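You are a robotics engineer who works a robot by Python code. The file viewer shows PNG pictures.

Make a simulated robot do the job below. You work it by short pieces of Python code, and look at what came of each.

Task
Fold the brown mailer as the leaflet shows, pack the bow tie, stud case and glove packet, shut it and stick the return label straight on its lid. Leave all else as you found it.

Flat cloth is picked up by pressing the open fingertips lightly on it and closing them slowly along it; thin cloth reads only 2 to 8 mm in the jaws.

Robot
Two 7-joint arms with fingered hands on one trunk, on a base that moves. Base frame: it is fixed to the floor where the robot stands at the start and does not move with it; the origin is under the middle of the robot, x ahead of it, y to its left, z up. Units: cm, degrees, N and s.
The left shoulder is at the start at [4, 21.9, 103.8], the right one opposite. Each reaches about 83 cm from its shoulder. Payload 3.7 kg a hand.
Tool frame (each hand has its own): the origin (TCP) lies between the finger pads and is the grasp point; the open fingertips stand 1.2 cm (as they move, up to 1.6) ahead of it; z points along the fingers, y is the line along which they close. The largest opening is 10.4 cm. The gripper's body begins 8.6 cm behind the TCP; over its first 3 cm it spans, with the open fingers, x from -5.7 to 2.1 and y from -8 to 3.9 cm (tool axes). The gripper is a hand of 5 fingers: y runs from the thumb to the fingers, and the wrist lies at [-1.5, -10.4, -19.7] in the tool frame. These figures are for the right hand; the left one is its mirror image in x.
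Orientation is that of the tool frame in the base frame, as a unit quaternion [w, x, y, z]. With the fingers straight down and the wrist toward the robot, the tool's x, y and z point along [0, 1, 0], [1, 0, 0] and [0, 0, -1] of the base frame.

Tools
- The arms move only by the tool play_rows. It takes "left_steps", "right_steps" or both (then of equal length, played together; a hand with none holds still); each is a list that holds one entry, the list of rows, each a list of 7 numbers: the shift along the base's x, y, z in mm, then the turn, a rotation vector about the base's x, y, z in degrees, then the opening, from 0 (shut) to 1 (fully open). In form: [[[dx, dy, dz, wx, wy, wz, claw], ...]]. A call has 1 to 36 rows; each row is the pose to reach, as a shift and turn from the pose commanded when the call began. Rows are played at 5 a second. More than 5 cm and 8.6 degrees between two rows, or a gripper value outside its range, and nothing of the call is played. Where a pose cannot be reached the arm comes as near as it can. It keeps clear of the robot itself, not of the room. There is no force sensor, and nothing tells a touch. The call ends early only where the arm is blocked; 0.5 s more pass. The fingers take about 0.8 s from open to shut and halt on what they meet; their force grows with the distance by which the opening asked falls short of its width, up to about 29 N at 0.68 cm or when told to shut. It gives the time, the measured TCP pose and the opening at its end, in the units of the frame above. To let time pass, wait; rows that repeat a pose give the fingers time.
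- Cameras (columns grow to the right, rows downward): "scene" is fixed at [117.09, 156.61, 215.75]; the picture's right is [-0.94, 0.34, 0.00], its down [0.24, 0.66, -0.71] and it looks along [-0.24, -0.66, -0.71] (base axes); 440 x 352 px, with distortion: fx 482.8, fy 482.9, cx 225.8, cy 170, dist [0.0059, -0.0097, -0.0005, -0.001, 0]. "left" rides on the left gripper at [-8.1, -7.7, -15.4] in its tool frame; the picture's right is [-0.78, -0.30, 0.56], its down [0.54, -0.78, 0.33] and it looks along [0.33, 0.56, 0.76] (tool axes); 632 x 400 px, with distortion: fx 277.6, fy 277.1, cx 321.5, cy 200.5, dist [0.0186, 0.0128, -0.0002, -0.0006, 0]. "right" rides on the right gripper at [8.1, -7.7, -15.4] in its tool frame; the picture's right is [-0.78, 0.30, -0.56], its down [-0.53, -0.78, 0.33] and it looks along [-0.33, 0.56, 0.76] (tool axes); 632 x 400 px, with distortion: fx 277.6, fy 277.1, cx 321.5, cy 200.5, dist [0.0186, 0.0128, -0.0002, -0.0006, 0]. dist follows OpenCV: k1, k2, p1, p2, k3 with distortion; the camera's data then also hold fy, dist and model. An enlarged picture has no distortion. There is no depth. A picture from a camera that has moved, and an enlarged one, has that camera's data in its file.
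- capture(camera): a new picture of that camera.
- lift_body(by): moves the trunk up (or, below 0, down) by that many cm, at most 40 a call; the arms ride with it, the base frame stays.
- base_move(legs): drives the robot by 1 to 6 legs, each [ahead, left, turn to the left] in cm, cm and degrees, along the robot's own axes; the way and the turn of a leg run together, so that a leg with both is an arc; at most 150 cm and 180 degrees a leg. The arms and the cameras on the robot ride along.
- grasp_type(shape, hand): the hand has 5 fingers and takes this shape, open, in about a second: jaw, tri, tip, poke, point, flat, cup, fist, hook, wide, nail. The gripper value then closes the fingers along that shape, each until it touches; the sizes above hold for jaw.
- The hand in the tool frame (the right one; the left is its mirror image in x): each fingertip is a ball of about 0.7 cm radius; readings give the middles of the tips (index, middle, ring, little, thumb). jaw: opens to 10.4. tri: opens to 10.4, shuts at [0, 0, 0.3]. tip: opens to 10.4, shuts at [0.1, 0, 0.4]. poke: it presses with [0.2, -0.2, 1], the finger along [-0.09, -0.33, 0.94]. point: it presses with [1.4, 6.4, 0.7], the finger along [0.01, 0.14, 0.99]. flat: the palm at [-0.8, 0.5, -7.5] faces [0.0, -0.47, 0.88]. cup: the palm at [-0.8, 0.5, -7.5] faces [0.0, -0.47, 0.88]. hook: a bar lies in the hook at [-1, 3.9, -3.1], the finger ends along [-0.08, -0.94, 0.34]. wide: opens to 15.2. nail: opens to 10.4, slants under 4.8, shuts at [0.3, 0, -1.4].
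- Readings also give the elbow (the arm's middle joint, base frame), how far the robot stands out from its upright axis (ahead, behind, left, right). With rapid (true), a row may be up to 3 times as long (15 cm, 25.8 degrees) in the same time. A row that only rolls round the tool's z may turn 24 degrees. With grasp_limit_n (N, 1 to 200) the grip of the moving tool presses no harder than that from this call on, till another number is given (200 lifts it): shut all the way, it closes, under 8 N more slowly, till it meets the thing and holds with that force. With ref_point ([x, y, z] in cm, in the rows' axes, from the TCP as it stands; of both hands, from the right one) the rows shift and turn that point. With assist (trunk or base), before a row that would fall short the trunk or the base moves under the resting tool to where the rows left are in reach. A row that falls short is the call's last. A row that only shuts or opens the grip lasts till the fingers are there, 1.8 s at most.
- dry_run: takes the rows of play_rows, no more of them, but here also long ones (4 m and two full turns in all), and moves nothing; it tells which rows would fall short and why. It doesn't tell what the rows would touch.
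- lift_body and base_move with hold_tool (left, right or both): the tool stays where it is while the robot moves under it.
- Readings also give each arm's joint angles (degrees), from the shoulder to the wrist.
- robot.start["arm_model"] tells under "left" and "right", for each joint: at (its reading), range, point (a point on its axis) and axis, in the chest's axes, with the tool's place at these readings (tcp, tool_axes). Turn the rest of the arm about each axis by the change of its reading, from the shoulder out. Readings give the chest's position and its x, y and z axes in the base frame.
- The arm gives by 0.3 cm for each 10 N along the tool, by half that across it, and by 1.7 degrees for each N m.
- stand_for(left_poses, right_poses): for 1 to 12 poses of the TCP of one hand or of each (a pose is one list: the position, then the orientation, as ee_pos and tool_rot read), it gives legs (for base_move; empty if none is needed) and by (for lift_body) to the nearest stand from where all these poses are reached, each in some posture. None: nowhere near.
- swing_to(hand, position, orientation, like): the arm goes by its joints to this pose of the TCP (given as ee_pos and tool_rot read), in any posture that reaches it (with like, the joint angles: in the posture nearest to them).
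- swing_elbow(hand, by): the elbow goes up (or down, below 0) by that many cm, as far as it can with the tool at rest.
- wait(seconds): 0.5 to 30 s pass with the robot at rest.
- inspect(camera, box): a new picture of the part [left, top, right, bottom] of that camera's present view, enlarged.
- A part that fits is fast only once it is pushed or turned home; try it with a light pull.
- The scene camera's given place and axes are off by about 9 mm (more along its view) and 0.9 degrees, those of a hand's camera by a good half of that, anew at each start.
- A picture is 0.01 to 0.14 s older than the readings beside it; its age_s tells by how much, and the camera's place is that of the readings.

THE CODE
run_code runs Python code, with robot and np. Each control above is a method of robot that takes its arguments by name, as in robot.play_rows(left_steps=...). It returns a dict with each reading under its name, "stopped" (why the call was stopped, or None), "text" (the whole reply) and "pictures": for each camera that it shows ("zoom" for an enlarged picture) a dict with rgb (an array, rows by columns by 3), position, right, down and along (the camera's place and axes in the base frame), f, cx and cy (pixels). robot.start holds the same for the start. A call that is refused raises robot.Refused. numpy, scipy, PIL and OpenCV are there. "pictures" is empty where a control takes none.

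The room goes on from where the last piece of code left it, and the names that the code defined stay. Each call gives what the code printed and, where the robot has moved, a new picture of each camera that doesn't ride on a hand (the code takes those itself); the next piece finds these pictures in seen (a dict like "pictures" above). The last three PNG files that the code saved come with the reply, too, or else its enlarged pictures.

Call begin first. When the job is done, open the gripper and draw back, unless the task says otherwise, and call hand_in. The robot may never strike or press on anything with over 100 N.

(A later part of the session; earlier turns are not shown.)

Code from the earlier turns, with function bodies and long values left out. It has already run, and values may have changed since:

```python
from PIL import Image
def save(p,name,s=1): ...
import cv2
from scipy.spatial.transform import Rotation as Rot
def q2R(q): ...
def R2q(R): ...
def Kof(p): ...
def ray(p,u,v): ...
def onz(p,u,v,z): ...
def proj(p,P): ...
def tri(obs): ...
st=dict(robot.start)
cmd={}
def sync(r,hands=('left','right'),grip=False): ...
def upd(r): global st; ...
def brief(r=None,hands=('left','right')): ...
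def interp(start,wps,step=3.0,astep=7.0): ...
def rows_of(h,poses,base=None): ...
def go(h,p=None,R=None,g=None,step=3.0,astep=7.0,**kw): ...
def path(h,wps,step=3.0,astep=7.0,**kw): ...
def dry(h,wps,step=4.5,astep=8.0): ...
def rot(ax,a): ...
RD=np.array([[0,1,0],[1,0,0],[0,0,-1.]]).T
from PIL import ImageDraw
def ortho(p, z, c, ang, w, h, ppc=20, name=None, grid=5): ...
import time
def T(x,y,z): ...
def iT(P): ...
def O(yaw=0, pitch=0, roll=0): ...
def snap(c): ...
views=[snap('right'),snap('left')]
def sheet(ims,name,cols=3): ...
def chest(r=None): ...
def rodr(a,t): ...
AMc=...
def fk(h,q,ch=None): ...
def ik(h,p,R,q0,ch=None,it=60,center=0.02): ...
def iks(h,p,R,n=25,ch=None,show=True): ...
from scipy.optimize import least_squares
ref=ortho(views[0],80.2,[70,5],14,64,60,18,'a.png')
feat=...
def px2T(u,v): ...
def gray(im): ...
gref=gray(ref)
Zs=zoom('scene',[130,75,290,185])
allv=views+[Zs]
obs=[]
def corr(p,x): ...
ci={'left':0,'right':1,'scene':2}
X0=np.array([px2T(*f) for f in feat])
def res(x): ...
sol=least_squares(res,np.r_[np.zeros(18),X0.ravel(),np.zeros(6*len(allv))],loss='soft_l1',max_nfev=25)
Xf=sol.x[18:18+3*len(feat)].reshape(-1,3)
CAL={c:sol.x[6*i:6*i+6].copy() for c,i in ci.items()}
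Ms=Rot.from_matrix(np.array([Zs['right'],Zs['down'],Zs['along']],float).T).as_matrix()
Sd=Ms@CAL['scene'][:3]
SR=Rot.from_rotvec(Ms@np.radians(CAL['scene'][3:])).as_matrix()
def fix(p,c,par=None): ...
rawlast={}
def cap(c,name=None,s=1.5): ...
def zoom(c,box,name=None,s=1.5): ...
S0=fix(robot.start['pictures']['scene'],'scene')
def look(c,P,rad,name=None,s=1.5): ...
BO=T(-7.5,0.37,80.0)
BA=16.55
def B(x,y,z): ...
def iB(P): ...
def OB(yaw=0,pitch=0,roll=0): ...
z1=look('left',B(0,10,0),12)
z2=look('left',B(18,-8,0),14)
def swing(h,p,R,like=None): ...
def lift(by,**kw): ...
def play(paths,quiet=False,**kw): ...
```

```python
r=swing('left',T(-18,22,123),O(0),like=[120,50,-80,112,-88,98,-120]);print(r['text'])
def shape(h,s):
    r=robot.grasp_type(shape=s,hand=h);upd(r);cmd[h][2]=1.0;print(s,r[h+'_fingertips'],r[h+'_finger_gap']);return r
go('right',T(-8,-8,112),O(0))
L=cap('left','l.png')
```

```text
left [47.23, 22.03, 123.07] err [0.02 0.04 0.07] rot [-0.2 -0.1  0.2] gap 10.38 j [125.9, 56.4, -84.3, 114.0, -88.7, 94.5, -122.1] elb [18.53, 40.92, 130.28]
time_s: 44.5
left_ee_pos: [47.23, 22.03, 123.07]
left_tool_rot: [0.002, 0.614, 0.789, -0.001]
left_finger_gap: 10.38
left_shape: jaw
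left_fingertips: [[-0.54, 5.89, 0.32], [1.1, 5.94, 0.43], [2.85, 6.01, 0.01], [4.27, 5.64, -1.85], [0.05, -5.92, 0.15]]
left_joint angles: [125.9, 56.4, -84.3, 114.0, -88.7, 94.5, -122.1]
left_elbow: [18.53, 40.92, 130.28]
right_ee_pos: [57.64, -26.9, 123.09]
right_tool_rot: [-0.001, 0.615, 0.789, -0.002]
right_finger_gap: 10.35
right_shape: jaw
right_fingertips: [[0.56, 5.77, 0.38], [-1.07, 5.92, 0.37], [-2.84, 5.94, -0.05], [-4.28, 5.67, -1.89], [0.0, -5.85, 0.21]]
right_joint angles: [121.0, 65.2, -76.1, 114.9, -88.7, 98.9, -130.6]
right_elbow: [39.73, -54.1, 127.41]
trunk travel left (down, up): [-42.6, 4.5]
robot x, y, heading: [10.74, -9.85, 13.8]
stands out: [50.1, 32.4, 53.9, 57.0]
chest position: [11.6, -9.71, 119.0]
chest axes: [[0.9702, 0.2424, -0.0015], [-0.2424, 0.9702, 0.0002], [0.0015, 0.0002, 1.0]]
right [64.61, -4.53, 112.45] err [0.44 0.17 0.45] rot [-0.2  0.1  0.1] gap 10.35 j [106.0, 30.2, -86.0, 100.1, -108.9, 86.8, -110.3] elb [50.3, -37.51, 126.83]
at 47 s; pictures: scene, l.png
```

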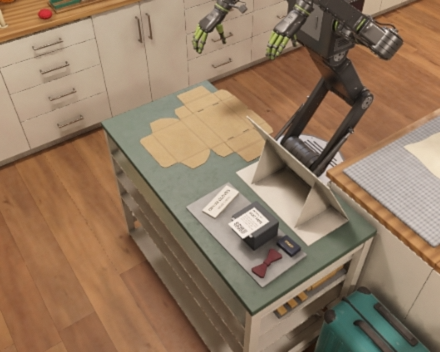

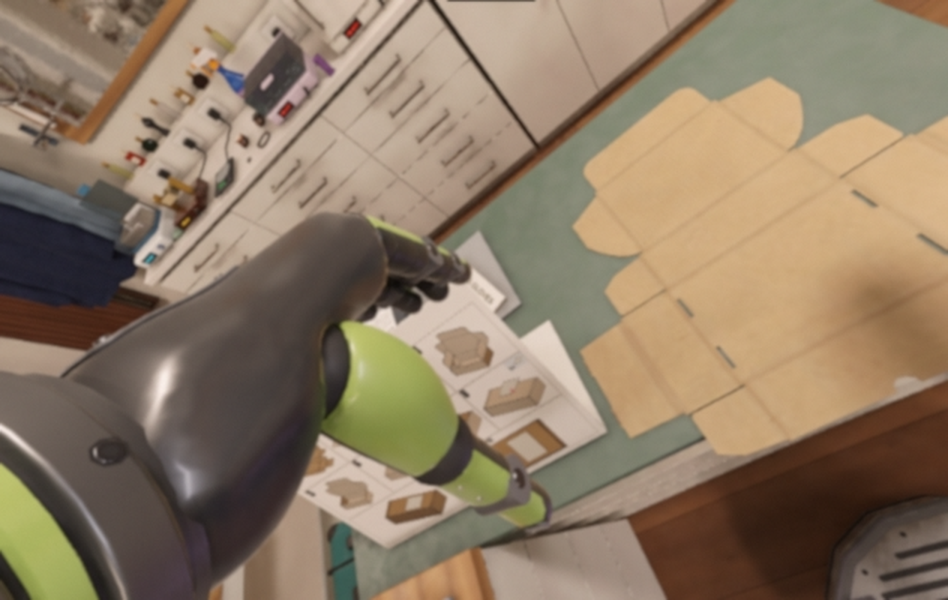

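```python
lift(-8)
go('right',T(-6,-6,100),O(0,0,40))
ims=[];SH={}
for s in ['jaw','tri','tip','poke','point','flat','hook','wide','nail','cup']:
    r=shape('right',s);SH[s]=[r['right_fingertips']]
    z=look('scene',cmd['right'][0]+cmd['right'][1]@np.array([0,-1,-8.]),15);im=Image.fromarray(z['rgb'].copy());D=ImageDraw.Draw(im);D.text((5,5),s,fill=(255,0,0))
    p=np.array(r['right_ee_pos']);Rr=q2R(r['right_tool_rot'])
    for t in r['right_fingertips']:
        u,v=proj(z,p+Rr@np.array(t))[0];D.ellipse([u-2,v-2,u+2,v+2],fill=(255,0,0))
    ims.append(np.array(im))
    if s in('jaw','tri','tip','nail','hook','wide','poke','point','flat'):
        for g in (0.5,0.25,0):
            go('right',g=g,quiet=True);SH[s].append(st['right_fingertips']);print('   ',g,st['right_fingertips'],st['right_finger_gap'])
        z=look('scene',cmd['right'][0]+cmd['right'][1]@np.array([0,-1,-8.]),15);ims.append(z['rgb'])
sheet(ims[:12],'a.png',4);sheet(ims[12:],'b.png',4)
```

```text
left [47.18, 22.01, 115.07] err [-0.03  0.02  0.07] rot [-0.3 -0.   0.2] gap 10.38 j [126.6, 56.4, -85.0, 114.0, -88.4, 94.1, -122.1] elb [18.58, 40.7, 122.51]
right [64.58, -4.48, 104.52] err [0.41 0.22 0.52] rot [-0.2  0.1  0.1] gap 10.35 j [107.0, 30.1, -87.2, 99.8, -108.2, 85.9, -110.2] elb [50.59, -37.38, 119.56]
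[11.63, -9.64, 110.98]
right [66.01, -2.24, 100.23] err [0.38 0.03 0.23] rot [ 0.  -0.1  0.1] gap 10.35 j [85.6, 46.0, -77.8, 104.9, -109.3, 50.1, -102.2] elb [48.65, -45.21, 109.71]
jaw [[0.56, 5.77, 0.38], [-1.07, 5.92, 0.37], [-2.84, 5.94, -0.05], [-4.28, 5.67, -1.89], [0.0, -5.85, 0.21]] 10.35
    0.5 [[0.59, 3.22, 0.45], [-1.09, 3.22, 0.4], [-2.65, 3.4, -0.11], [-4.2, 3.55, -1.18], [0.0, -3.28, 0.39]] 4.93
    0.25 [[0.66, 1.99, 0.36], [-1.09, 2.09, 0.32], [-2.75, 2.0, 0.12], [-4.33, 2.3, -1.13], [0.06, -2.01, 0.28]] 2.51
    0 [[0.73, 0.33, 0.5], [-1.12, 0.24, 0.26], [-2.79, 0.4, 0.02], [-4.32, 0.58, -1.18], [-0.12, -0.29, 0.17]] 0.0
tri [[0.88, 5.3, 0.5], [-0.92, 5.43, 0.5], [-2.44, -0.84, -5.39], [-3.58, -1.01, -5.8], [0.05, -5.27, 0.28]] 9.64
    0.5 [[0.88, 3.26, 0.39], [-0.92, 3.32, 0.31], [-2.48, -0.76, -5.48], [-3.64, -0.77, -6.11], [-0.04, -3.4, 0.28]] 5.14
    0.25 [[0.87, 1.98, 0.38], [-0.91, 2.0, 0.41], [-2.46, -0.7, -5.56], [-3.64, -0.77, -6.11], [0.0, -1.88, 0.18]] 2.58
    0 [[0.9, 0.22, 0.41], [-0.88, 0.29, 0.41], [-2.46, -0.7, -5.56], [-3.58, -0.8, -6.19], [0.03, -0.56, 0.21]] 0.01
tip [[0.09, 5.46, 0.25], [-0.92, -0.36, -4.61], [-2.4, -0.7, -5.66], [-3.58, -0.8, -6.19], [0.03, -5.33, 0.35]] 9.45
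    0.5 [[-0.01, 3.22, 0.4], [-0.87, -0.47, -4.72], [-2.51, -0.61, -5.62], [-3.58, -0.8, -6.19], [0.09, -3.26, 0.36]] 5.04
    0.25 [[-0.02, 1.98, 0.36], [-0.87, -0.47, -4.72], [-2.51, -0.61, -5.62], [-3.58, -0.8, -6.19], [-0.03, -2.13, 0.34]] 2.6
    0 [[0.1, 0.53, 0.44], [-0.91, -0.43, -4.8], [-2.51, -0.61, -5.62], [-3.55, -0.76, -6.28], [0.06, -0.36, 0.26]] 0.0
poke [[0.18, 0.29, 0.4], [-0.92, -0.35, -4.26], [-2.48, -0.7, -4.87], [-3.87, -0.74, -5.63], [0.98, -0.09, -3.99]] 0.0
    0.5 [[0.36, 0.12, 0.26], [-0.9, -0.46, -4.72], [-2.47, -0.71, -5.4], [-3.66, -0.81, -6.06], [0.62, -0.31, -4.1]] 0.0
    0.25 [[0.36, 0.12, 0.26], [-0.9, -0.46, -4.72], [-2.47, -0.71, -5.4], [-3.66, -0.81, -6.06], [0.62, -0.31, -4.1]] 0.0
    0 [[0.36, 0.12, 0.26], [-0.9, -0.46, -4.72], [-2.47, -0.71, -5.4], [-3.66, -0.81, -6.06], [0.62, -0.31, -4.1]] 0.0
point [[1.41, 6.65, -0.21], [-0.9, -0.65, -5.54], [-2.56, -1.07, -5.74], [-3.69, -0.98, -6.2], [1.88, 3.21, -2.74]] 0.0
    0.5 [[1.37, 6.26, 0.03], [-0.86, -0.68, -5.67], [-2.47, -1.02, -6.35], [-3.69, -1.04, -6.66], [1.75, 3.13, -2.78]] 0.0
    0.25 [[1.37, 6.26, 0.03], [-0.86, -0.68, -5.67], [-2.47, -1.02, -6.35], [-3.69, -1.04, -6.66], [1.75, 3.13, -2.78]] 0.0
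    0 [[1.37, 6.26, 0.03], [-0.86, -0.68, -5.67], [-2.47, -1.02, -6.35], [-3.69, -1.04, -6.66], [1.75, 3.13, -2.78]] 0.0
flat [[1.11, 9.4, -2.08], [-0.95, 10.31, -1.56], [-3.15, 8.86, -1.48], [-5.53, 6.53, -2.74], [4.07, 5.62, -4.72]] 9.6
    0.5 [[1.23, 9.56, -2.49], [-0.95, 10.27, -1.45], [-3.28, 9.79, -2.42], [-5.46, 7.45, -3.49], [4.04, 5.66, -4.73]] 9.6
    0.25 [[1.23, 9.56, -2.49], [-0.95, 10.27, -1.45], [-3.28, 9.79, -2.42], [-5.45, 7.58, -3.62], [4.04, 5.66, -4.73]] 9.6
    0 [[1.23, 9.56, -2.49], [-0.95, 10.27, -1.45], [-3.28, 9.79, -2.42], [-5.45, 7.58, -3.62], [4.04, 5.66, -4.73]] 9.6
hook [[0.78, 3.64, -1.56], [-0.92, 4.03, -0.81], [-2.82, 3.56, -1.55], [-4.65, 2.63, -2.82], [4.86, 4.92, -4.2]] 4.0
    0.5 [[0.75, 1.25, -3.33], [-1.02, 1.28, -2.84], [-2.66, 0.81, -3.44], [-4.49, 0.51, -4.47], [4.63, 4.97, -4.2]] 2.05
    0.25 [[0.65, 0.47, -4.48], [-1.0, 0.57, -4.03], [-2.69, 0.29, -4.35], [-4.44, 0.13, -5.31], [4.33, 5.19, -4.2]] 1.02
    0 [[0.83, 0.32, -5.15], [-1.04, 0.22, -4.85], [-2.67, -0.05, -5.21], [-4.44, -0.25, -5.91], [4.72, 4.99, -4.2]] 0.41
wide [[0.81, 7.96, -1.17], [-1.16, 7.89, -1.08], [-2.73, 7.31, -1.08], [-4.58, 6.78, -2.8], [0.76, -7.74, -0.94]] 12.68
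    0.5 [[0.59, 4.37, 0.37], [-1.11, 4.38, 0.34], [-2.7, 4.57, 0.05], [-4.14, 4.47, -1.31], [0.0, -4.46, 0.33]] 7.5
    0.25 [[0.61, 2.55, 0.42], [-1.17, 2.63, 0.4], [-2.68, 2.67, 0.01], [-4.38, 2.83, -1.17], [0.08, -2.67, 0.36]] 3.73
    0 [[0.4, 0.39, 0.41], [-1.0, 0.26, 0.3], [-2.64, 0.38, 0.1], [-4.2, 0.56, -1.19], [-0.2, -0.35, 0.18]] 0.01
nail [[0.1, 5.62, 0.34], [-0.91, -0.41, -4.63], [-2.37, -0.69, -5.39], [-3.57, -0.95, -5.88], [-0.06, -5.16, 0.35]] 9.7
    0.5 [[0.06, 2.86, -0.89], [-0.86, -0.4, -4.91], [-2.48, -0.74, -5.68], [-3.7, -0.7, -6.31], [0.04, -2.89, -1.19]] 5.44
    0.25 [[0.24, 1.93, -1.39], [-0.88, -0.36, -4.84], [-2.54, -0.63, -5.63], [-3.57, -0.8, -6.21], [0.22, -1.97, -1.52]] 2.52
    0 [[0.38, 0.5, -1.25], [-0.88, -0.36, -4.84], [-2.42, -0.73, -5.53], [-3.57, -0.8, -6.21], [0.19, -0.62, -1.38]] 0.0
cup [[1.67, 9.44, -2.32], [-1.01, 10.46, -1.62], [-3.85, 9.34, -1.96], [-6.43, 6.81, -3.04], [5.43, 3.76, -3.43]] 4.42
at 127 s; pictures: scene, a.png, b.png
```

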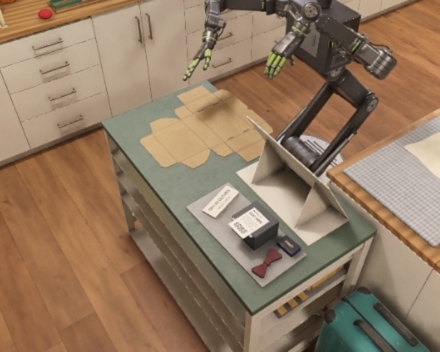

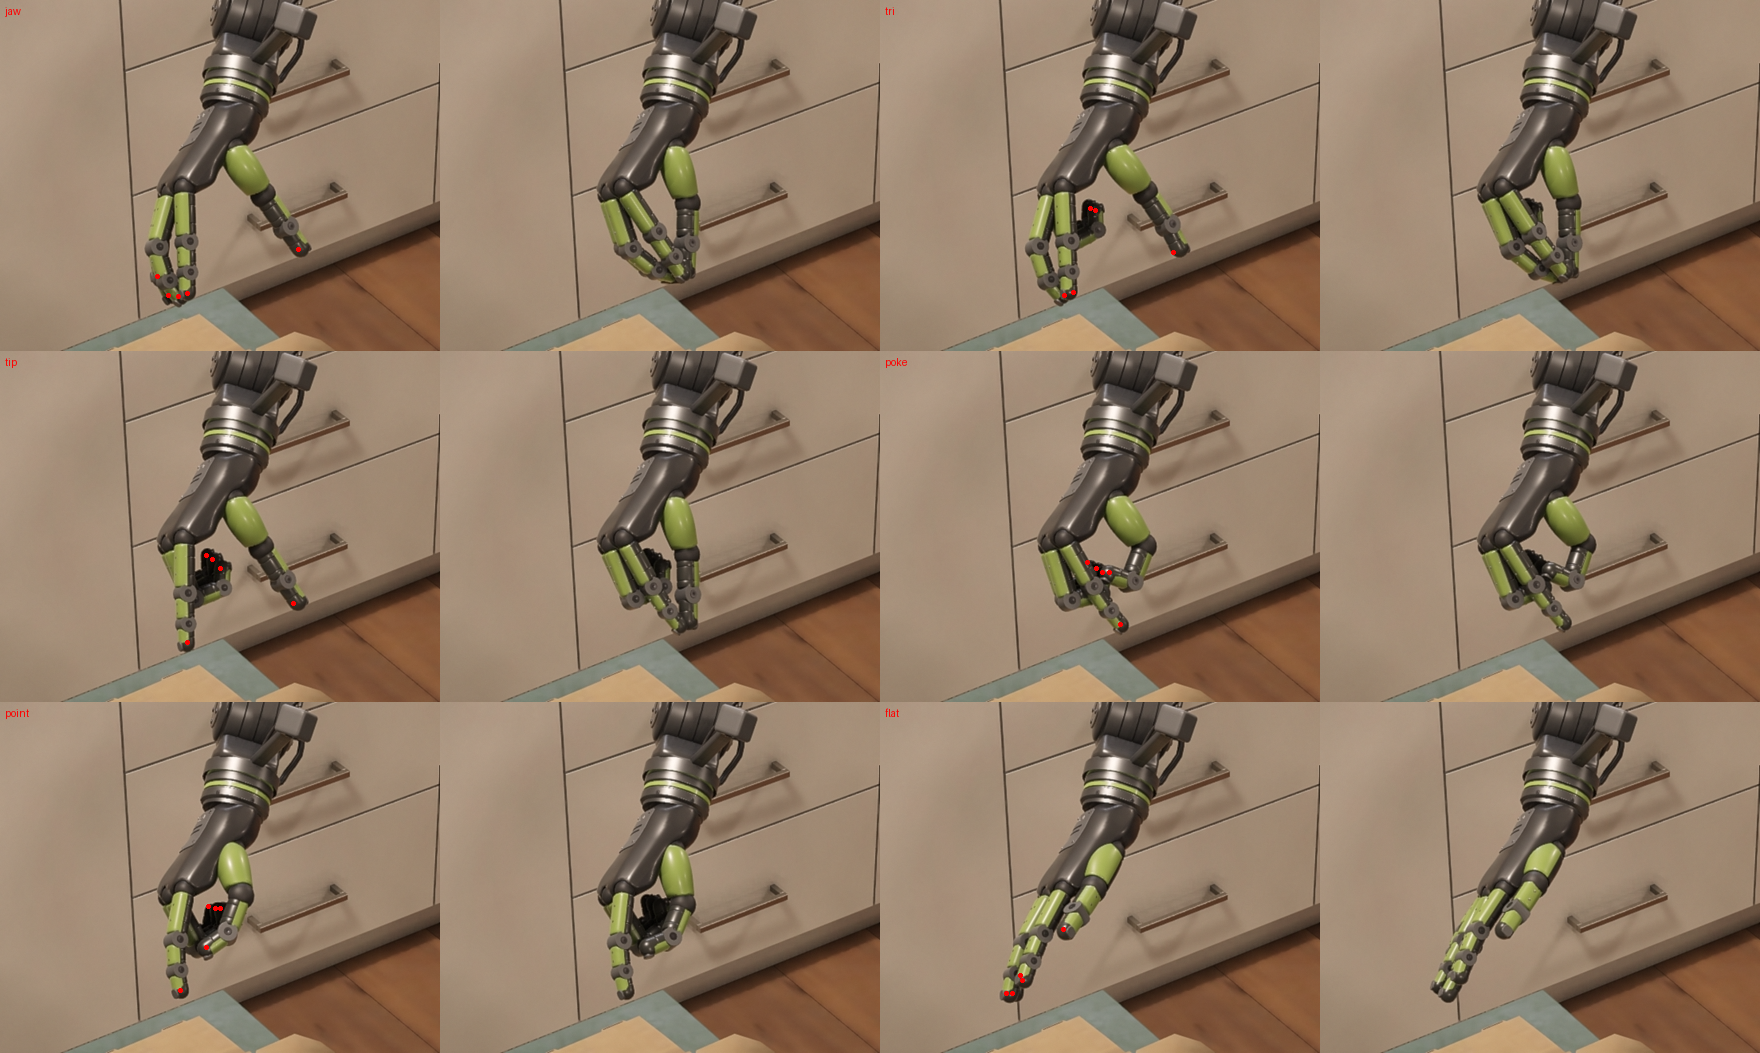

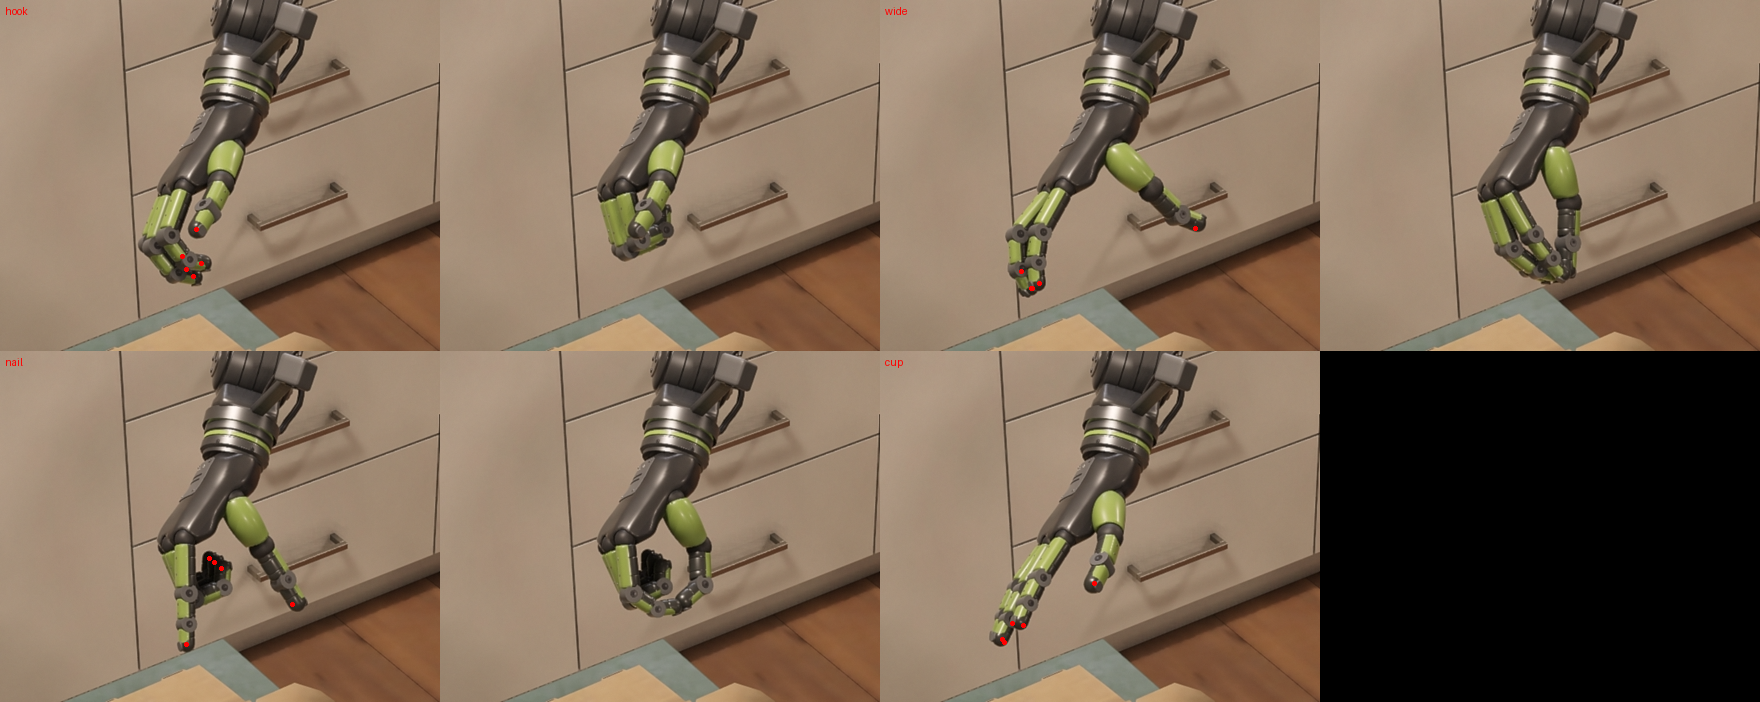

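```python
shape('right','point')
go('right',T(-22,-20,104),O(0))
def campose(h):
    p=robot.capture(camera=h)['pictures'][h];M=Rot.from_matrix(np.array([p['right'],p['down'],p['along']],float).T).as_matrix()
    s=1 if h=='right' else -1
    return np.array(p['position']),M
E={'left':[],'right':[]}
for i in range(8):
    d=np.array([0,0,0.5*(-1)**i])
    play({h:[[cmd[h][0]+d,cmd[h][1],cmd[h][2]]] for h in cmd},quiet=True)
    for h in cmd:
        cp,M=campose(h);s=1 if h=='right' else -1
        E[h].append(np.r_[np.array(st[h+'_ee_pos'])-cmd[h][0],np.degrees(Rot.from_matrix(q2R(st[h+'_tool_rot'])@cmd[h][1].T).as_rotvec()),cp-(cmd[h][0]+cmd[h][1]@np.array([8.1*s,-7.7,-15.4])),fk(h,st[h+'_joint angles'])[0]-cmd[h][0]])
for h in E: print(h);print(np.array(E[h]));print(np.mean(E[h],0),np.std(E[h],0))
```

```text
point [[1.39, 6.66, -0.22], [-0.95, -0.76, -5.51], [-2.49, -1.18, -5.62], [-3.58, -1.0, -6.06], [1.91, 3.31, -2.8]] 0.0
right [53.78, -19.41, 104.49] err [0.29 0.32 0.49] rot [ 0.  -0.   0.1] gap 9.61 j [109.6, 60.3, -79.1, 133.6, -99.2, 92.7, -108.0] elb [42.94, -51.78, 116.64]
left
[[ 0.03 -0.2  -0.2  -0.23 -0.11  0.22  0.02 -0.17 -0.06 -0.08 -0.22 -0.04]
 [ 0.01 -0.05 -0.02 -0.23 -0.11  0.22 -0.15 -0.17 -0.04 -0.15 -0.22  0.07]
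 [ 0.07 -0.05  0.03 -0.23 -0.11  0.13  0.06 -0.22 -0.02 -0.04 -0.22  0.1 ]
 [-0.13 -0.03  0.17 -0.23 -0.11  0.22  0.05 -0.02  0.11 -0.1  -0.12  0.17]
 [-0.04  0.13 -0.01 -0.23 -0.11  0.22  0.07 -0.09 -0.02 -0.04 -0.08  0.04]
 [ 0.02  0.11  0.05 -0.23 -0.11  0.22  0.08 -0.15  0.12 -0.07 -0.12  0.17]
 [ 0.09  0.04 -0.15 -0.23 -0.11  0.22  0.03 -0.02  0.02 -0.08 -0.17  0.06]
 [-0.09  0.06 -0.07 -0.23 -0.11  0.22 -0.03 -0.07  0.12 -0.06 -0.06  0.11]]
[-0.01 -0.   -0.02 -0.23 -0.11  0.21  0.02 -0.11  0.03 -0.08 -0.15  0.09] [0.07 0.1  0.11 0.   0.   0.03 0.07 0.07 0.07 0.03 0.06 0.07]
right
[[ 0.28  0.16  0.38 -0.11  0.23  0.22  0.23  0.26  0.43  0.17  0.02  0.48]
 [ 0.36  0.1   0.44 -0.11  0.23  0.22  0.45  0.08  0.38  0.28 -0.02  0.44]
 [ 0.23  0.14  0.32 -0.02  0.16  0.22  0.36  0.19  0.28  0.24 -0.01  0.33]
 [ 0.34  0.23  0.26 -0.11  0.23  0.22  0.42  0.18  0.19  0.28  0.06  0.33]
 [ 0.27  0.13  0.32 -0.02  0.16  0.22  0.45  0.04  0.27  0.2  -0.02  0.37]
 [ 0.32  0.13  0.29 -0.11  0.23  0.22  0.35  0.11  0.14  0.25 -0.03  0.3 ]
 [ 0.43  0.19  0.39 -0.02  0.16  0.22  0.35  0.2   0.17  0.26  0.03  0.3 ]
 [ 0.53  0.05  0.47 -0.11  0.23  0.22  0.62  0.1   0.36  0.32 -0.03  0.33]]
[ 0.34  0.14  0.36 -0.08  0.2   0.22  0.4   0.15  0.28  0.25 -0.    0.36] [0.09 0.05 0.07 0.04 0.03 0.   0.11 0.07 0.1  0.04 0.03 0.06]
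at 135 s; pictures: scene
```

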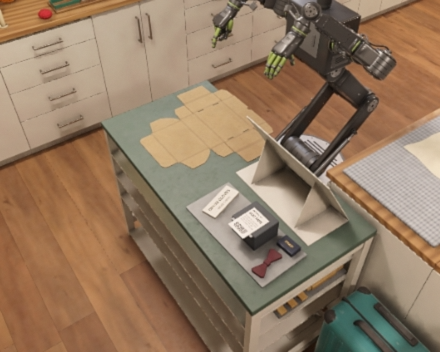

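```python
def applybias(h,e):
    cmd[h][0]=cmd[h][0]+e[:3];cmd[h][1]=Rot.from_rotvec(np.radians(e[3:6])).as_matrix()@cmd[h][1]
for h in E: applybias(h,np.mean(E[h],0))
def rebias(hs=('left','right'),n=4):
    if isinstance(hs,str): hs=(hs,)
    E={h:[] for h in hs}
    for i in range(n):
        d=np.array([0,0,0.3*(-1)**i])
        play({h:[[cmd[h][0]+d,cmd[h][1],cmd[h][2]]] for h in hs},quiet=True)
        for h in hs: E[h].append(np.r_[np.array(st[h+'_ee_pos'])-cmd[h][0],np.degrees(Rot.from_matrix(q2R(st[h+'_tool_rot'])@cmd[h][1].T).as_rotvec())])
    for h in hs: applybias(h,np.mean(E[h],0));print('bias',h,np.mean(E[h],0))
def mir(h,t): return np.array([t[0] if h=='right' else -t[0],t[1],t[2]],float)
PT=(1.38,6.3,0.0);PK=(0.36,0.12,0.26)
def tp(h,P,R,t=PT,g=0): return (np.array(P,float)-R@mir(h,t),R,g)
def tips(h,fr=None):
    p=np.array(st[h+'_ee_pos']);R=q2R(st[h+'_tool_rot']);return (fr or iB)(p+np.array(st[h+'_fingertips'])@R.T)
def sim(h,wps,ch=None,q0=None,start=None,show=True):
    q=np.array(q0 if q0 is not None else st[h+'_joint angles'],float);rg=AMc[h][5];s=start or cmd[h];worst=0;mm=999
    for w in wps:
        ps=interp(s,[w],4,10);s=ps[-1]
        for p,R,g in ps:
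            q,e,P=ik(h,p,R,q,ch,it=16,center=0.1);worst=max(worst,e);m=np.minimum(q-rg[:,0],rg[:,1]-q).min();mm=min(mm,m)
        if show: print(np.round(q),'e %.1f m %.0f'%(e,m),'elb',np.round(iT(P[3])),'wr',np.round(iT(P[5])))
    return worst,mm,q
def chz(dz):
    p,R=chest();return p+np.array([0,0,dz]),R
def fw(th,r=5.7,y=-4,off=0.85):
    t=np.radians(th);return B(-7.55-r*np.cos(t)-off*np.sin(t),y,0.15+r*np.sin(t)-off*np.cos(t))
for yaw in (0,30,60):
  for dz in (0,-12):
    print(yaw,dz)
    sim('right',[tp('right',B(-20,-8,-2),OB(yaw,75)),tp('right',fw(0),OB(yaw,75)),tp('right',fw(90),OB(yaw,45)),tp('right',fw(130),OB(yaw,30))],ch=chz(dz))
for dz in (0,-12): sim('left',[(B(1.5,0,15),OB(-90),1),(B(1.5,0,1),OB(-90),1)],ch=chz(dz))
```

```text
0 0
[  57.  -22. -146.  102. -149.  114.   12.] e 29.7 m 1 elb [-33.  -9.  94.] wr [-54.   4.  79.]
[  65.  -22. -146.   99. -163.  114.   -8.] e 23.2 m 1 elb [-31.  -9.  97.] wr [-49.   5.  79.]
[  95.  -11. -146.  128. -163.  114.  -17.] e 5.5 m 1 elb [-25. -15. 112.] wr [-42.  -5.  90.]
[ 104.    2. -145.  129. -163.   94.  -30.] e 0.1 m 1 elb [-25. -22. 117.] wr [-36.  -8.  94.]
0 -12
[  71.  -22. -146.  111.  -92.  114.   48.] e 32.2 m 1 elb [-30.  -9.  87.] wr [-50.   2.  70.]
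[  88.  -22. -146.  118. -133.  114.   18.] e 20.5 m 1 elb [-28.  -9.  96.] wr [-45.   0.  74.]
[ 124.  -13. -145.  143. -149.  108.  -11.] e 0.0 m 1 elb [-30. -14. 114.] wr [-41.  -8.  88.]
[ 123.   12. -132.  139. -149.   88.  -41.] e 0.0 m 5 elb [-29. -27. 115.] wr [-36.  -8.  94.]
30 0
[  69.  -22. -146.  119. -163.  114.   19.] e 33.5 m 1 elb [-30.  -9.  99.] wr [-54.  -0.  84.]
[  76.  -22. -146.  109. -163.  114.   14.] e 26.9 m 1 elb [-29.  -9. 102.] wr [-47.   3.  82.]
[ 113.  -22. -146.  139. -163.  106.   16.] e 19.7 m 1 elb [-29.  -9. 121.] wr [-44.  -6.  96.]
[ 110.   23. -146.  133. -163.   67.  -40.] e 13.4 m 1 elb [-28. -34. 119.] wr [-33. -15.  97.]
30 -12
[  82.  -22. -146.  143. -163.  114.   23.] e 33.9 m 1 elb [-28.  -9.  93.] wr [-54.  -8.  81.]
[  96.  -22. -146.  132. -163.  114.   19.] e 24.2 m 1 elb [-27.  -9. 100.] wr [-47.  -4.  79.]
[ 137.  -22. -146.  143. -163.   98.   20.] e 15.8 m 1 elb [-36.  -9. 119.] wr [-41.  -8.  90.]
[  98.   55. -111.  137. -163.   48.  -93.] e 2.3 m 1 elb [-37. -47. 101.] wr [-31. -19.  94.]
60 0
[  14.   47.  -72.   80. -157.  -68. -167.] e 0.0 m 5 elb [-50. -44.  88.] wr [-35. -31.  67.]
[  27.   40.  -80.   75. -150.  -64. -167.] e 0.0 m 5 elb [-44. -41.  88.] wr [-29. -26.  68.]
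[  55.   60.  -91.  108. -147.  -17. -153.] e 0.0 m 17 elb [-42. -49. 100.] wr [-25. -28.  88.]
[  87.   53. -120.  106. -142.   -9. -142.] e 0.0 m 22 elb [-36. -47. 109.] wr [-21. -27.  94.]
60 -12
[  90.  -22. -146.  140. -163.  114.   51.] e 38.1 m 1 elb [-27.  -9.  97.] wr [-51.  -7.  80.]
[  99.  -22. -146.  127. -163.  114.   49.] e 32.5 m 1 elb [-28.  -9. 102.] wr [-44.  -2.  78.]
[ 136.  -22. -146.  143. -163.  114.   70.] e 35.4 m 1 elb [-35.  -9. 118.] wr [-41.  -8.  90.]
[ 144.  -22. -146.  143. -163.  106.   83.] e 41.7 m 1 elb [-38.  -9. 121.] wr [-40.  -8.  92.]
[  80.   14.  -59.   64.  -87.   82. -171.] e 18.2 m 1 elb [-26.  28. 106.] wr [ -4.  10. 115.]
[  68.   14.  -65.   59.  -90.   70. -171.] e 21.7 m 1 elb [-27.  27. 100.] wr [ -3.  10. 101.]
[  91.    9.  -52.   54.  -87.   94. -171.] e 17.4 m 1 elb [-25.  25. 101.] wr [ -4.  10. 115.]
[  77.   14.  -58.   64.  -89.   81. -171.] e 18.5 m 1 elb [-26.  28.  93.] wr [ -4.  10. 101.]
at 135 s; pictures: none, as the robot has not moved
```

```python
def best(h,wps,ch=None,n=16,top=2,show=True):
    out=[]
    for m,q,e in iks(h,wps[0][0],wps[0][1],n,ch,show=False):
        w,mm,qe=sim(h,wps[1:],ch,q,start=list(wps[0]),show=False)
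        out.append((min(mm,m)-100*max(0,w-0.3),q,qe,e))
    out.sort(key=lambda o:-o[0])
    if show:
        for o in out[:top]: print('  score %.0f'%o[0],np.round(o[1]),'->',np.round(o[2]),'elb',np.round(iT(o[3])))
        if not out: print('  none')
    return out
t0=time.time()
for yaw in (0,30,60):
  for dz in (0,-12):
    print(yaw,dz)
    best('right',[tp('right',B(-20,-8,-2),OB(yaw,75)),tp('right',fw(0),OB(yaw,75)),tp('right',fw(90),OB(yaw,45)),tp('right',fw(130),OB(yaw,30))],ch=chz(dz))
for dz in (0,-12): best('left',[(B(1.5,0,15),OB(-90),1),(B(1.5,0,1),OB(-90),1)],ch=chz(dz))
print(time.time()-t0)
```

```text
0 0
  score -376 [-31.   9. -28.  92.  24.  58. -31.] -> [ -9.  -7. -29. 129. -33. -59.  18.] elb [-71. -26.  83.]
0 -12
  score 1 [  -9.   37.  -67.  121. -110.  -73.  105.] -> [ 17.  -2. -38. 139. -27. -94.  22.] elb [-60. -40.  72.]
30 0
  score 16 [-29.  12. -10.  92. -17.  54.  22.] -> [ 17.  42. -42. 127.  12. -44.  33.] elb [-70. -29.  82.]
  score 7 [ -26.  -16.   20.   92.  122.  -73. -131.] -> [ -1.   9. -11. 127.  26. -59. -15.] elb [-68. -14.  82.]
30 -12
  score 1 [-37.  12.  -5. 121. -29.  36.  38.] -> [ 41.  47. -46. 137.  27. -61.  42.] elb [-74. -29.  73.]
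  score 1 [ -37.   -8.    8.  121.  123.  -51. -119.] -> [ 19.  16. -16. 137.  28. -80.   6.] elb [-74. -18.  72.]
60 0
  score 36 [-11.  25. -17.  80. -27.  69.  47.] -> [ 66.  57. -92. 106. -53.  11. 120.] elb [-60. -35.  82.]
  score 23 [ -12.    3.   12.   80.  122.  -86. -115.] -> [ 17.  28. -16. 106.  76. -60. -43.] elb [-61. -24.  79.]
60 -12
  score 23 [-18.   5.  12. 108. 121. -73. -95.] -> [ 32.  35. -19. 114.  79. -65. -23.] elb [-64. -25.  68.]
  score 23 [-19.  27.  -6. 108. -35.  55.  67.] -> [  94.   60. -104.  114.  -60.   15.  145.] elb [-64. -36.  71.]
  score 38 [ 82.  19. -67.  68.  99. -77. -41.] -> [ 68.  18. -68.  65.  92. -68. -49.] elb [-26.  30. 107.]
  score 29 [ 96.  15. -67.  60. 107. -86. -39.] -> [ 81.  19. -69.  69.  99. -75. -42.] elb [-26.  28. 103.]
10.370014905929565
at 135 s; pictures: none, as the robot has not moved
```

```python
def fw(th,r=5.9,y=-4):
    t=np.radians(th);return B(-7.55-r*np.cos(t),y,0.15+r*np.sin(t))
for yaw in (0,20,40):
    print(yaw)
    best('right',[tp('right',B(-22,-8,5),OB(yaw,45)),tp('right',B(-17,-4,-3),OB(yaw,50)),tp('right',fw(-25),OB(yaw,50)),tp('right',fw(80),OB(yaw,45)),tp('right',fw(130),OB(yaw,30))],top=3)
for yaw in (-60,-90): best('left',[(B(-10,15,25),OB(yaw),1),(B(1.5,0,15),OB(yaw),1),(B(1.5,0,1),OB(yaw),1)],top=3)
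```

```text
0
  score 6 [-28.  34. -56. 138. -85. -61.  79.] -> [  7.  14. -45. 127. -31. -73.  44.] elb [-68. -39.  86.]
  score -172 [ -65.  -19.  -16.  138.  111.  -10. -135.] -> [  10.   17.  -48.  127.  149.   75. -132.] elb [-83. -11.  96.]
  score -2124 [ 158.  143.  117.  138.   97.   67. -100.] -> [ 169.  146.  137.  136.  153.   77. -142.] elb [-66. -40.  86.]
20
  score 3 [ -54.    3.   -4.  141. -109.   18.  106.] -> [ 21.  39. -52. 128.  -6. -56.  51.] elb [-81. -24.  90.]
  score -246 [-20.  58. -56. 141. 103.  48. -86.] -> [  47.   48.  -82.  129.  163.   59. -103.] elb [-61. -48.  93.]
  score -1483 [159. 123. 126. 141. 103.  47. -87.] -> [ 169.  146.  146.  133.  163.   57. -155.] elb [-62. -48.  93.]
40
  score 7 [-43.  25.   3. 137. -90.  28. 108.] -> [ 57.  57. -87. 120.   2. -25.  67.] elb [-75. -36.  88.]
  score 7 [-43.  36.  -3. 137.  95. -16. -73.] -> [  6.  21. -14. 120.  44. -54. -19.] elb [-72. -41.  90.]
  score -164 [ -40.   51.  -13.  137. -163.   -2. -171.] -> [  30.   51.  -54.  120. -153.   29. -151.] elb [-68. -47.  94.]
  score -1735 [-40. 127.  55. 114. 124. -50.  -9.] -> [-65. 146.  49.  89. 107. -17.   2.] elb [-42.  46. 126.]
  score -1752 [-20. 144.  25. 114. -21.  35. 143.] -> [-65. 146.  36.  90. -40.   7. 158.] elb [-46.  40. 135.]
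  score 30 [ 90.  50. -63. 101. 116. -85. -31.] -> [ 68.  18. -69.  65.  92. -67. -49.] elb [-35.  45. 112.]
  score -2037 [-37. 137.  42. 101. -22.  57. 118.] -> [-65. 146.  48.  77. -20.  34. 107.] elb [-41.  42. 129.]
  score -2070 [-50. 130.  63. 101. 142. -64. -49.] -> [-65. 146.  51.  77. 154. -35. -69.] elb [-39.  45. 124.]
at 135 s; pictures: none, as the robot has not moved
```

```python
def cho(dx=0,dy=0,dz=0,da=0):
    p,R=chest();return p+R@np.array([dx,dy,dz]),rot('z',da)@R
for dz in (0,-7):
  ch=cho(-7,0,dz)
  for yaw in (20,45):
    print(dz,yaw)
    best('right',[tp('right',B(-20,-8,8),OB(yaw,45)),tp('right',B(-17,-4,-3),OB(yaw,50)),tp('right',fw(-25),OB(yaw,50)),tp('right',fw(80),OB(yaw,45)),tp('right',fw(130),OB(yaw,30))],ch,top=3)
  best('left',[(B(-10,15,25),OB(-80),1),(B(1.5,0,15),OB(-80),1),(B(1.5,0,1),OB(-80),1)],ch,top=1)
```

```text
0 20
  score 4 [ -31.  -11.    2.  140. -134.   42.  129.] -> [ 33.  38. -56. 115.   1. -50.  52.] elb [-78. -16.  83.]
  score -439 [ 13.  60. -67. 140. 129.  51. -91.] -> [ 66.  44. -97. 116. 163.  52. -92.] elb [-59. -49.  94.]
0 45
  score 16 [ -17.   16.    7.  128. -102.   52.  126.] -> [  19.   18.  -14.  101. -123.   56.  148.] elb [-70. -31.  81.]
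  score 16 [  7.  69. -46. 128.  97.   8. -47.] -> [ 40.  44. -54. 101.  62. -26.  -6.] elb [-60. -51.  98.]
  score 16 [ -3.  64. -33. 128. -46.  -1.  93.] -> [  77.   49. -105.  101.   -9.   -8.   87.] elb [-63. -50.  96.]
  score 30 [ 92.  44. -66.  88. 110. -83. -30.] -> [ 71.   7. -64.  41.  90. -67. -54.] elb [-39.  42. 112.]
-7 20
  none
-7 45
  score 7 [  -8.   11.   13.  137. -109.   65.  141.] -> [  24.    9.   -4.  107. -130.   73.  150.] elb [-66. -29.  73.]
  score 7 [ 48.  80. -80. 137. 123.  15. -59.] -> [ 105.   45. -131.  107.  141.   12.  -44.] elb [-58. -53.  99.]
  score 7 [ 51.  80. -84. 137. -58. -15. 122.] -> [  95.   50. -116.  107.    4.   -9.   86.] elb [-57. -53.  99.]
  score 26 [102.  41. -68.  80. 115. -89. -30.] -> [ 78.   9. -66.  46.  93. -71. -48.] elb [-39.  41. 110.]
at 135 s; pictures: none, as the robot has not moved
```

```python
def base(legs,**kw):
    r=robot.base_move(legs=legs,**kw);upd(r)
    hs=[h for h in cmd if kw.get('hold_tool') not in (h,'both')]
    sync(r,hs);print(r['stopped'],r['robot x, y, heading'],'T:',iT(r['chest position']),r['stands out'])
    extra=[l for l in r['text'].split('\n') if l.strip() and not l.startswith(('time_s','left_','right_','trunk travel','robot x','stands out','chest ','left joints allow','right joints allow'))]
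    if extra: print(extra)
base([[-7,0,0]])
go('left',T(-22,18,116),O(0))
swing('left',B(-14,14,32),OB(-60),like=[92,44,-66,88,110,-83,-10])
swing('right',B(-22,-20,22),OB(45,35),like=[40,60,-60,115,-20,-10,80])
rebias()
```

```text
None [4.7, -11.29, 13.7] T: [-67.36   0.05 110.6 ] [50.0, 37.8, 53.9, 55.1]
left [44.42, 17.19, 115.96] err [ 0.12  0.05 -0.04] rot [-0.2 -0.1  0.1] gap 10.38 j [125.1, 47.3, -84.9, 106.4, -90.2, 93.8, -120.7] elb [15.98, 36.48, 124.39]
left [45.29, 12.99, 112.08] err [0.06 0.01 0.08] rot [ 0.3 -0.  -0.1] gap 10.38 j [99.7, 46.4, -62.5, 100.1, 103.3, -85.3, 1.7] elb [19.98, 37.67, 116.08]
right [47.18, -21.97, 101.98] err [-0.06 -0.08 -0.02] rot [-0.3  0.3 -0. ] gap 9.61 j [18.7, 106.5, -23.1, 136.1, -21.9, 9.3, 118.1] elb [20.18, -61.9, 118.72]
bias left [ 0.01  0.01  0.02  0.07 -0.09 -0.03]
bias right [ 0.04 -0.03 -0.06 -0.21  0.25  0.01]
at 150 s; pictures: scene
```

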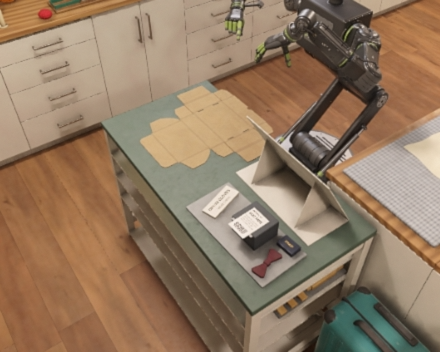

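```python
path('left',[(B(1.5,0,14),OB(-80),1),(B(1.5,0,2.4),OB(-80),1)])
for z in (1.8,1.5,1.3,1.1,0.9):
    go('left',B(1.5,0,z),quiet=True);print(z,iB(st['left_ee_pos']),tips('left')[:,2],np.array(st['left_fingertips'])[[0,1,4],1:].ravel())
look('scene',B(0,0,5),22,'a.png',2);cap('left','l.png');
```

```text
left [64.3, 3.92, 82.43] err [ 0.23 -0.05  0.03] rot [-0.1  0.2  0.2] gap 10.38 j [74.6, 9.1, -70.7, 43.1, 96.1, -65.1, -52.2] elb [32.24, 21.26, 103.28]
1.8 [ 1.55 -0.18  1.8 ] [1.48 1.36 1.77 3.63 1.66] [ 5.89  0.32  5.94  0.43 -5.92  0.15]
1.5 [ 1.46 -0.13  1.53] [1.22 1.1  1.51 3.37 1.37] [ 5.89  0.32  5.94  0.43 -5.92  0.15]
1.3 [1.57 0.07 1.42] [1.13 1.02 1.43 3.29 1.24] [ 5.89  0.32  5.94  0.43 -5.92  0.15]
1.1 [1.57 0.12 1.38] [1.12 1.01 1.42 3.27 1.17] [ 5.89  0.32  5.94  0.43 -5.92  0.15]
0.9 [1.58 0.1  1.38] [1.16 1.04 1.46 3.31 1.14] [ 5.89  0.32  5.94  0.43 -5.92  0.15]
at 157 s; pictures: scene, a.png, l.png
```

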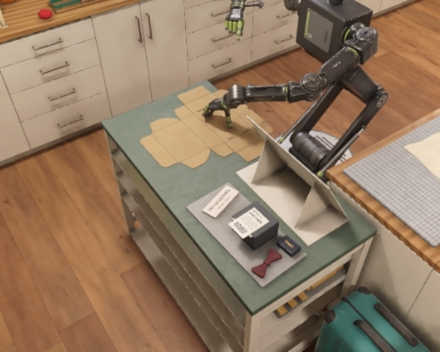

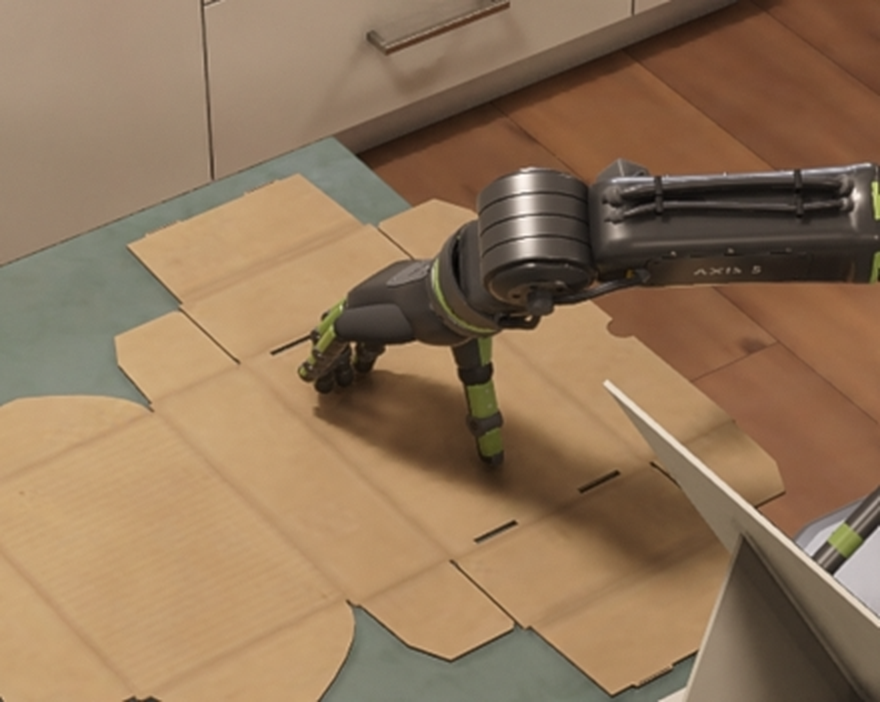

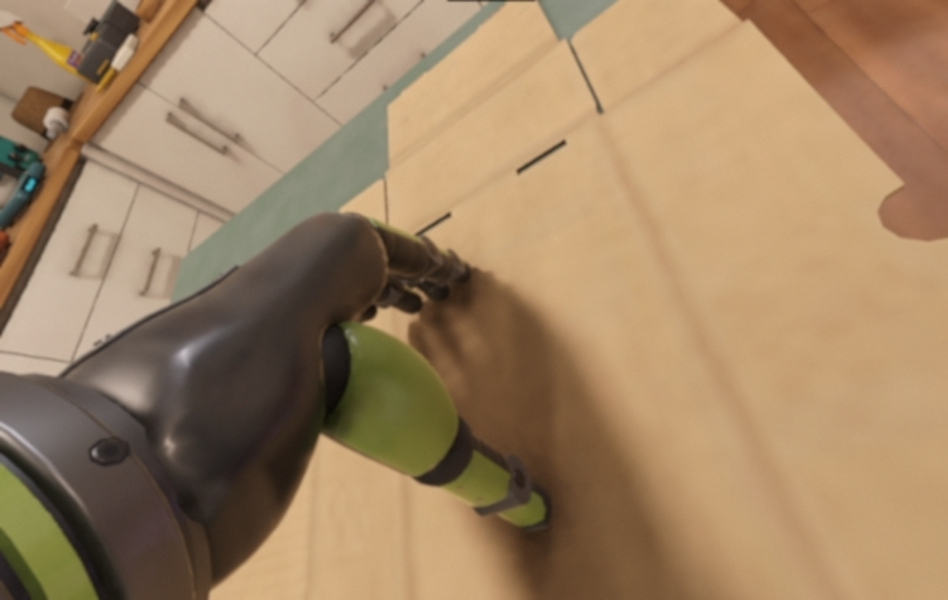

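```python
go('left',B(1.5,0,1.05),quiet=True)
go('right',g=0,quiet=True)
w=[tp('right',B(-20,-8,8),OB(45,45)),tp('right',B(-18,-6,-2.8),OB(45,50)),tp('right',fw(-30),OB(45,50))]
dry('right',w+[tp('right',fw(a),OB(45,50-a/7)) for a in (0,30,60,90,120)])
path('right',w)
print(tips('right'))
path('right',[tp('right',fw(a),OB(45,50-max(a,0)/7)) for a in range(-20,41,10)],step=1)
look('scene',B(-5,0,5),18,'a.png',2);cap('left','l.png');cap('right','r.png');
```

```text
every row is in reach
right fingertips at the last pose, as now bent (base frame): [[59.3, -1.6, 85.3], [57.1, -10.6, 86.3], [58.2, -11.8, 86.5], [59.2, -12.5, 87.0], [57.0, -5.0, 85.9]]
right [50.75, -8.11, 72.2] err [-0.17  0.   -0.17] rot [ 0.  -0.1  0.1] gap 9.61 j [7.3, 39.0, -41.6, 96.1, -11.9, 15.3, 44.7] elb [22.73, -48.93, 85.57]
[[-12.83  -3.99  -2.94]
 [-17.37 -11.89  -4.6 ]
 [-16.71 -13.38  -4.66]
 [-16.1  -14.43  -4.19]
 [-16.1   -6.54  -3.69]]
right [51.1, -8.45, 79.53] err [-0.17 -0.1  -0.01] rot [ 0.5 -0.3  0.3] gap 0.0 j [20.6, 51.7, -52.7, 111.8, -6.0, -1.5, 53.0] elb [27.81, -52.81, 91.45]
at 171 s; pictures: scene, a.png, l.png, r.png
```

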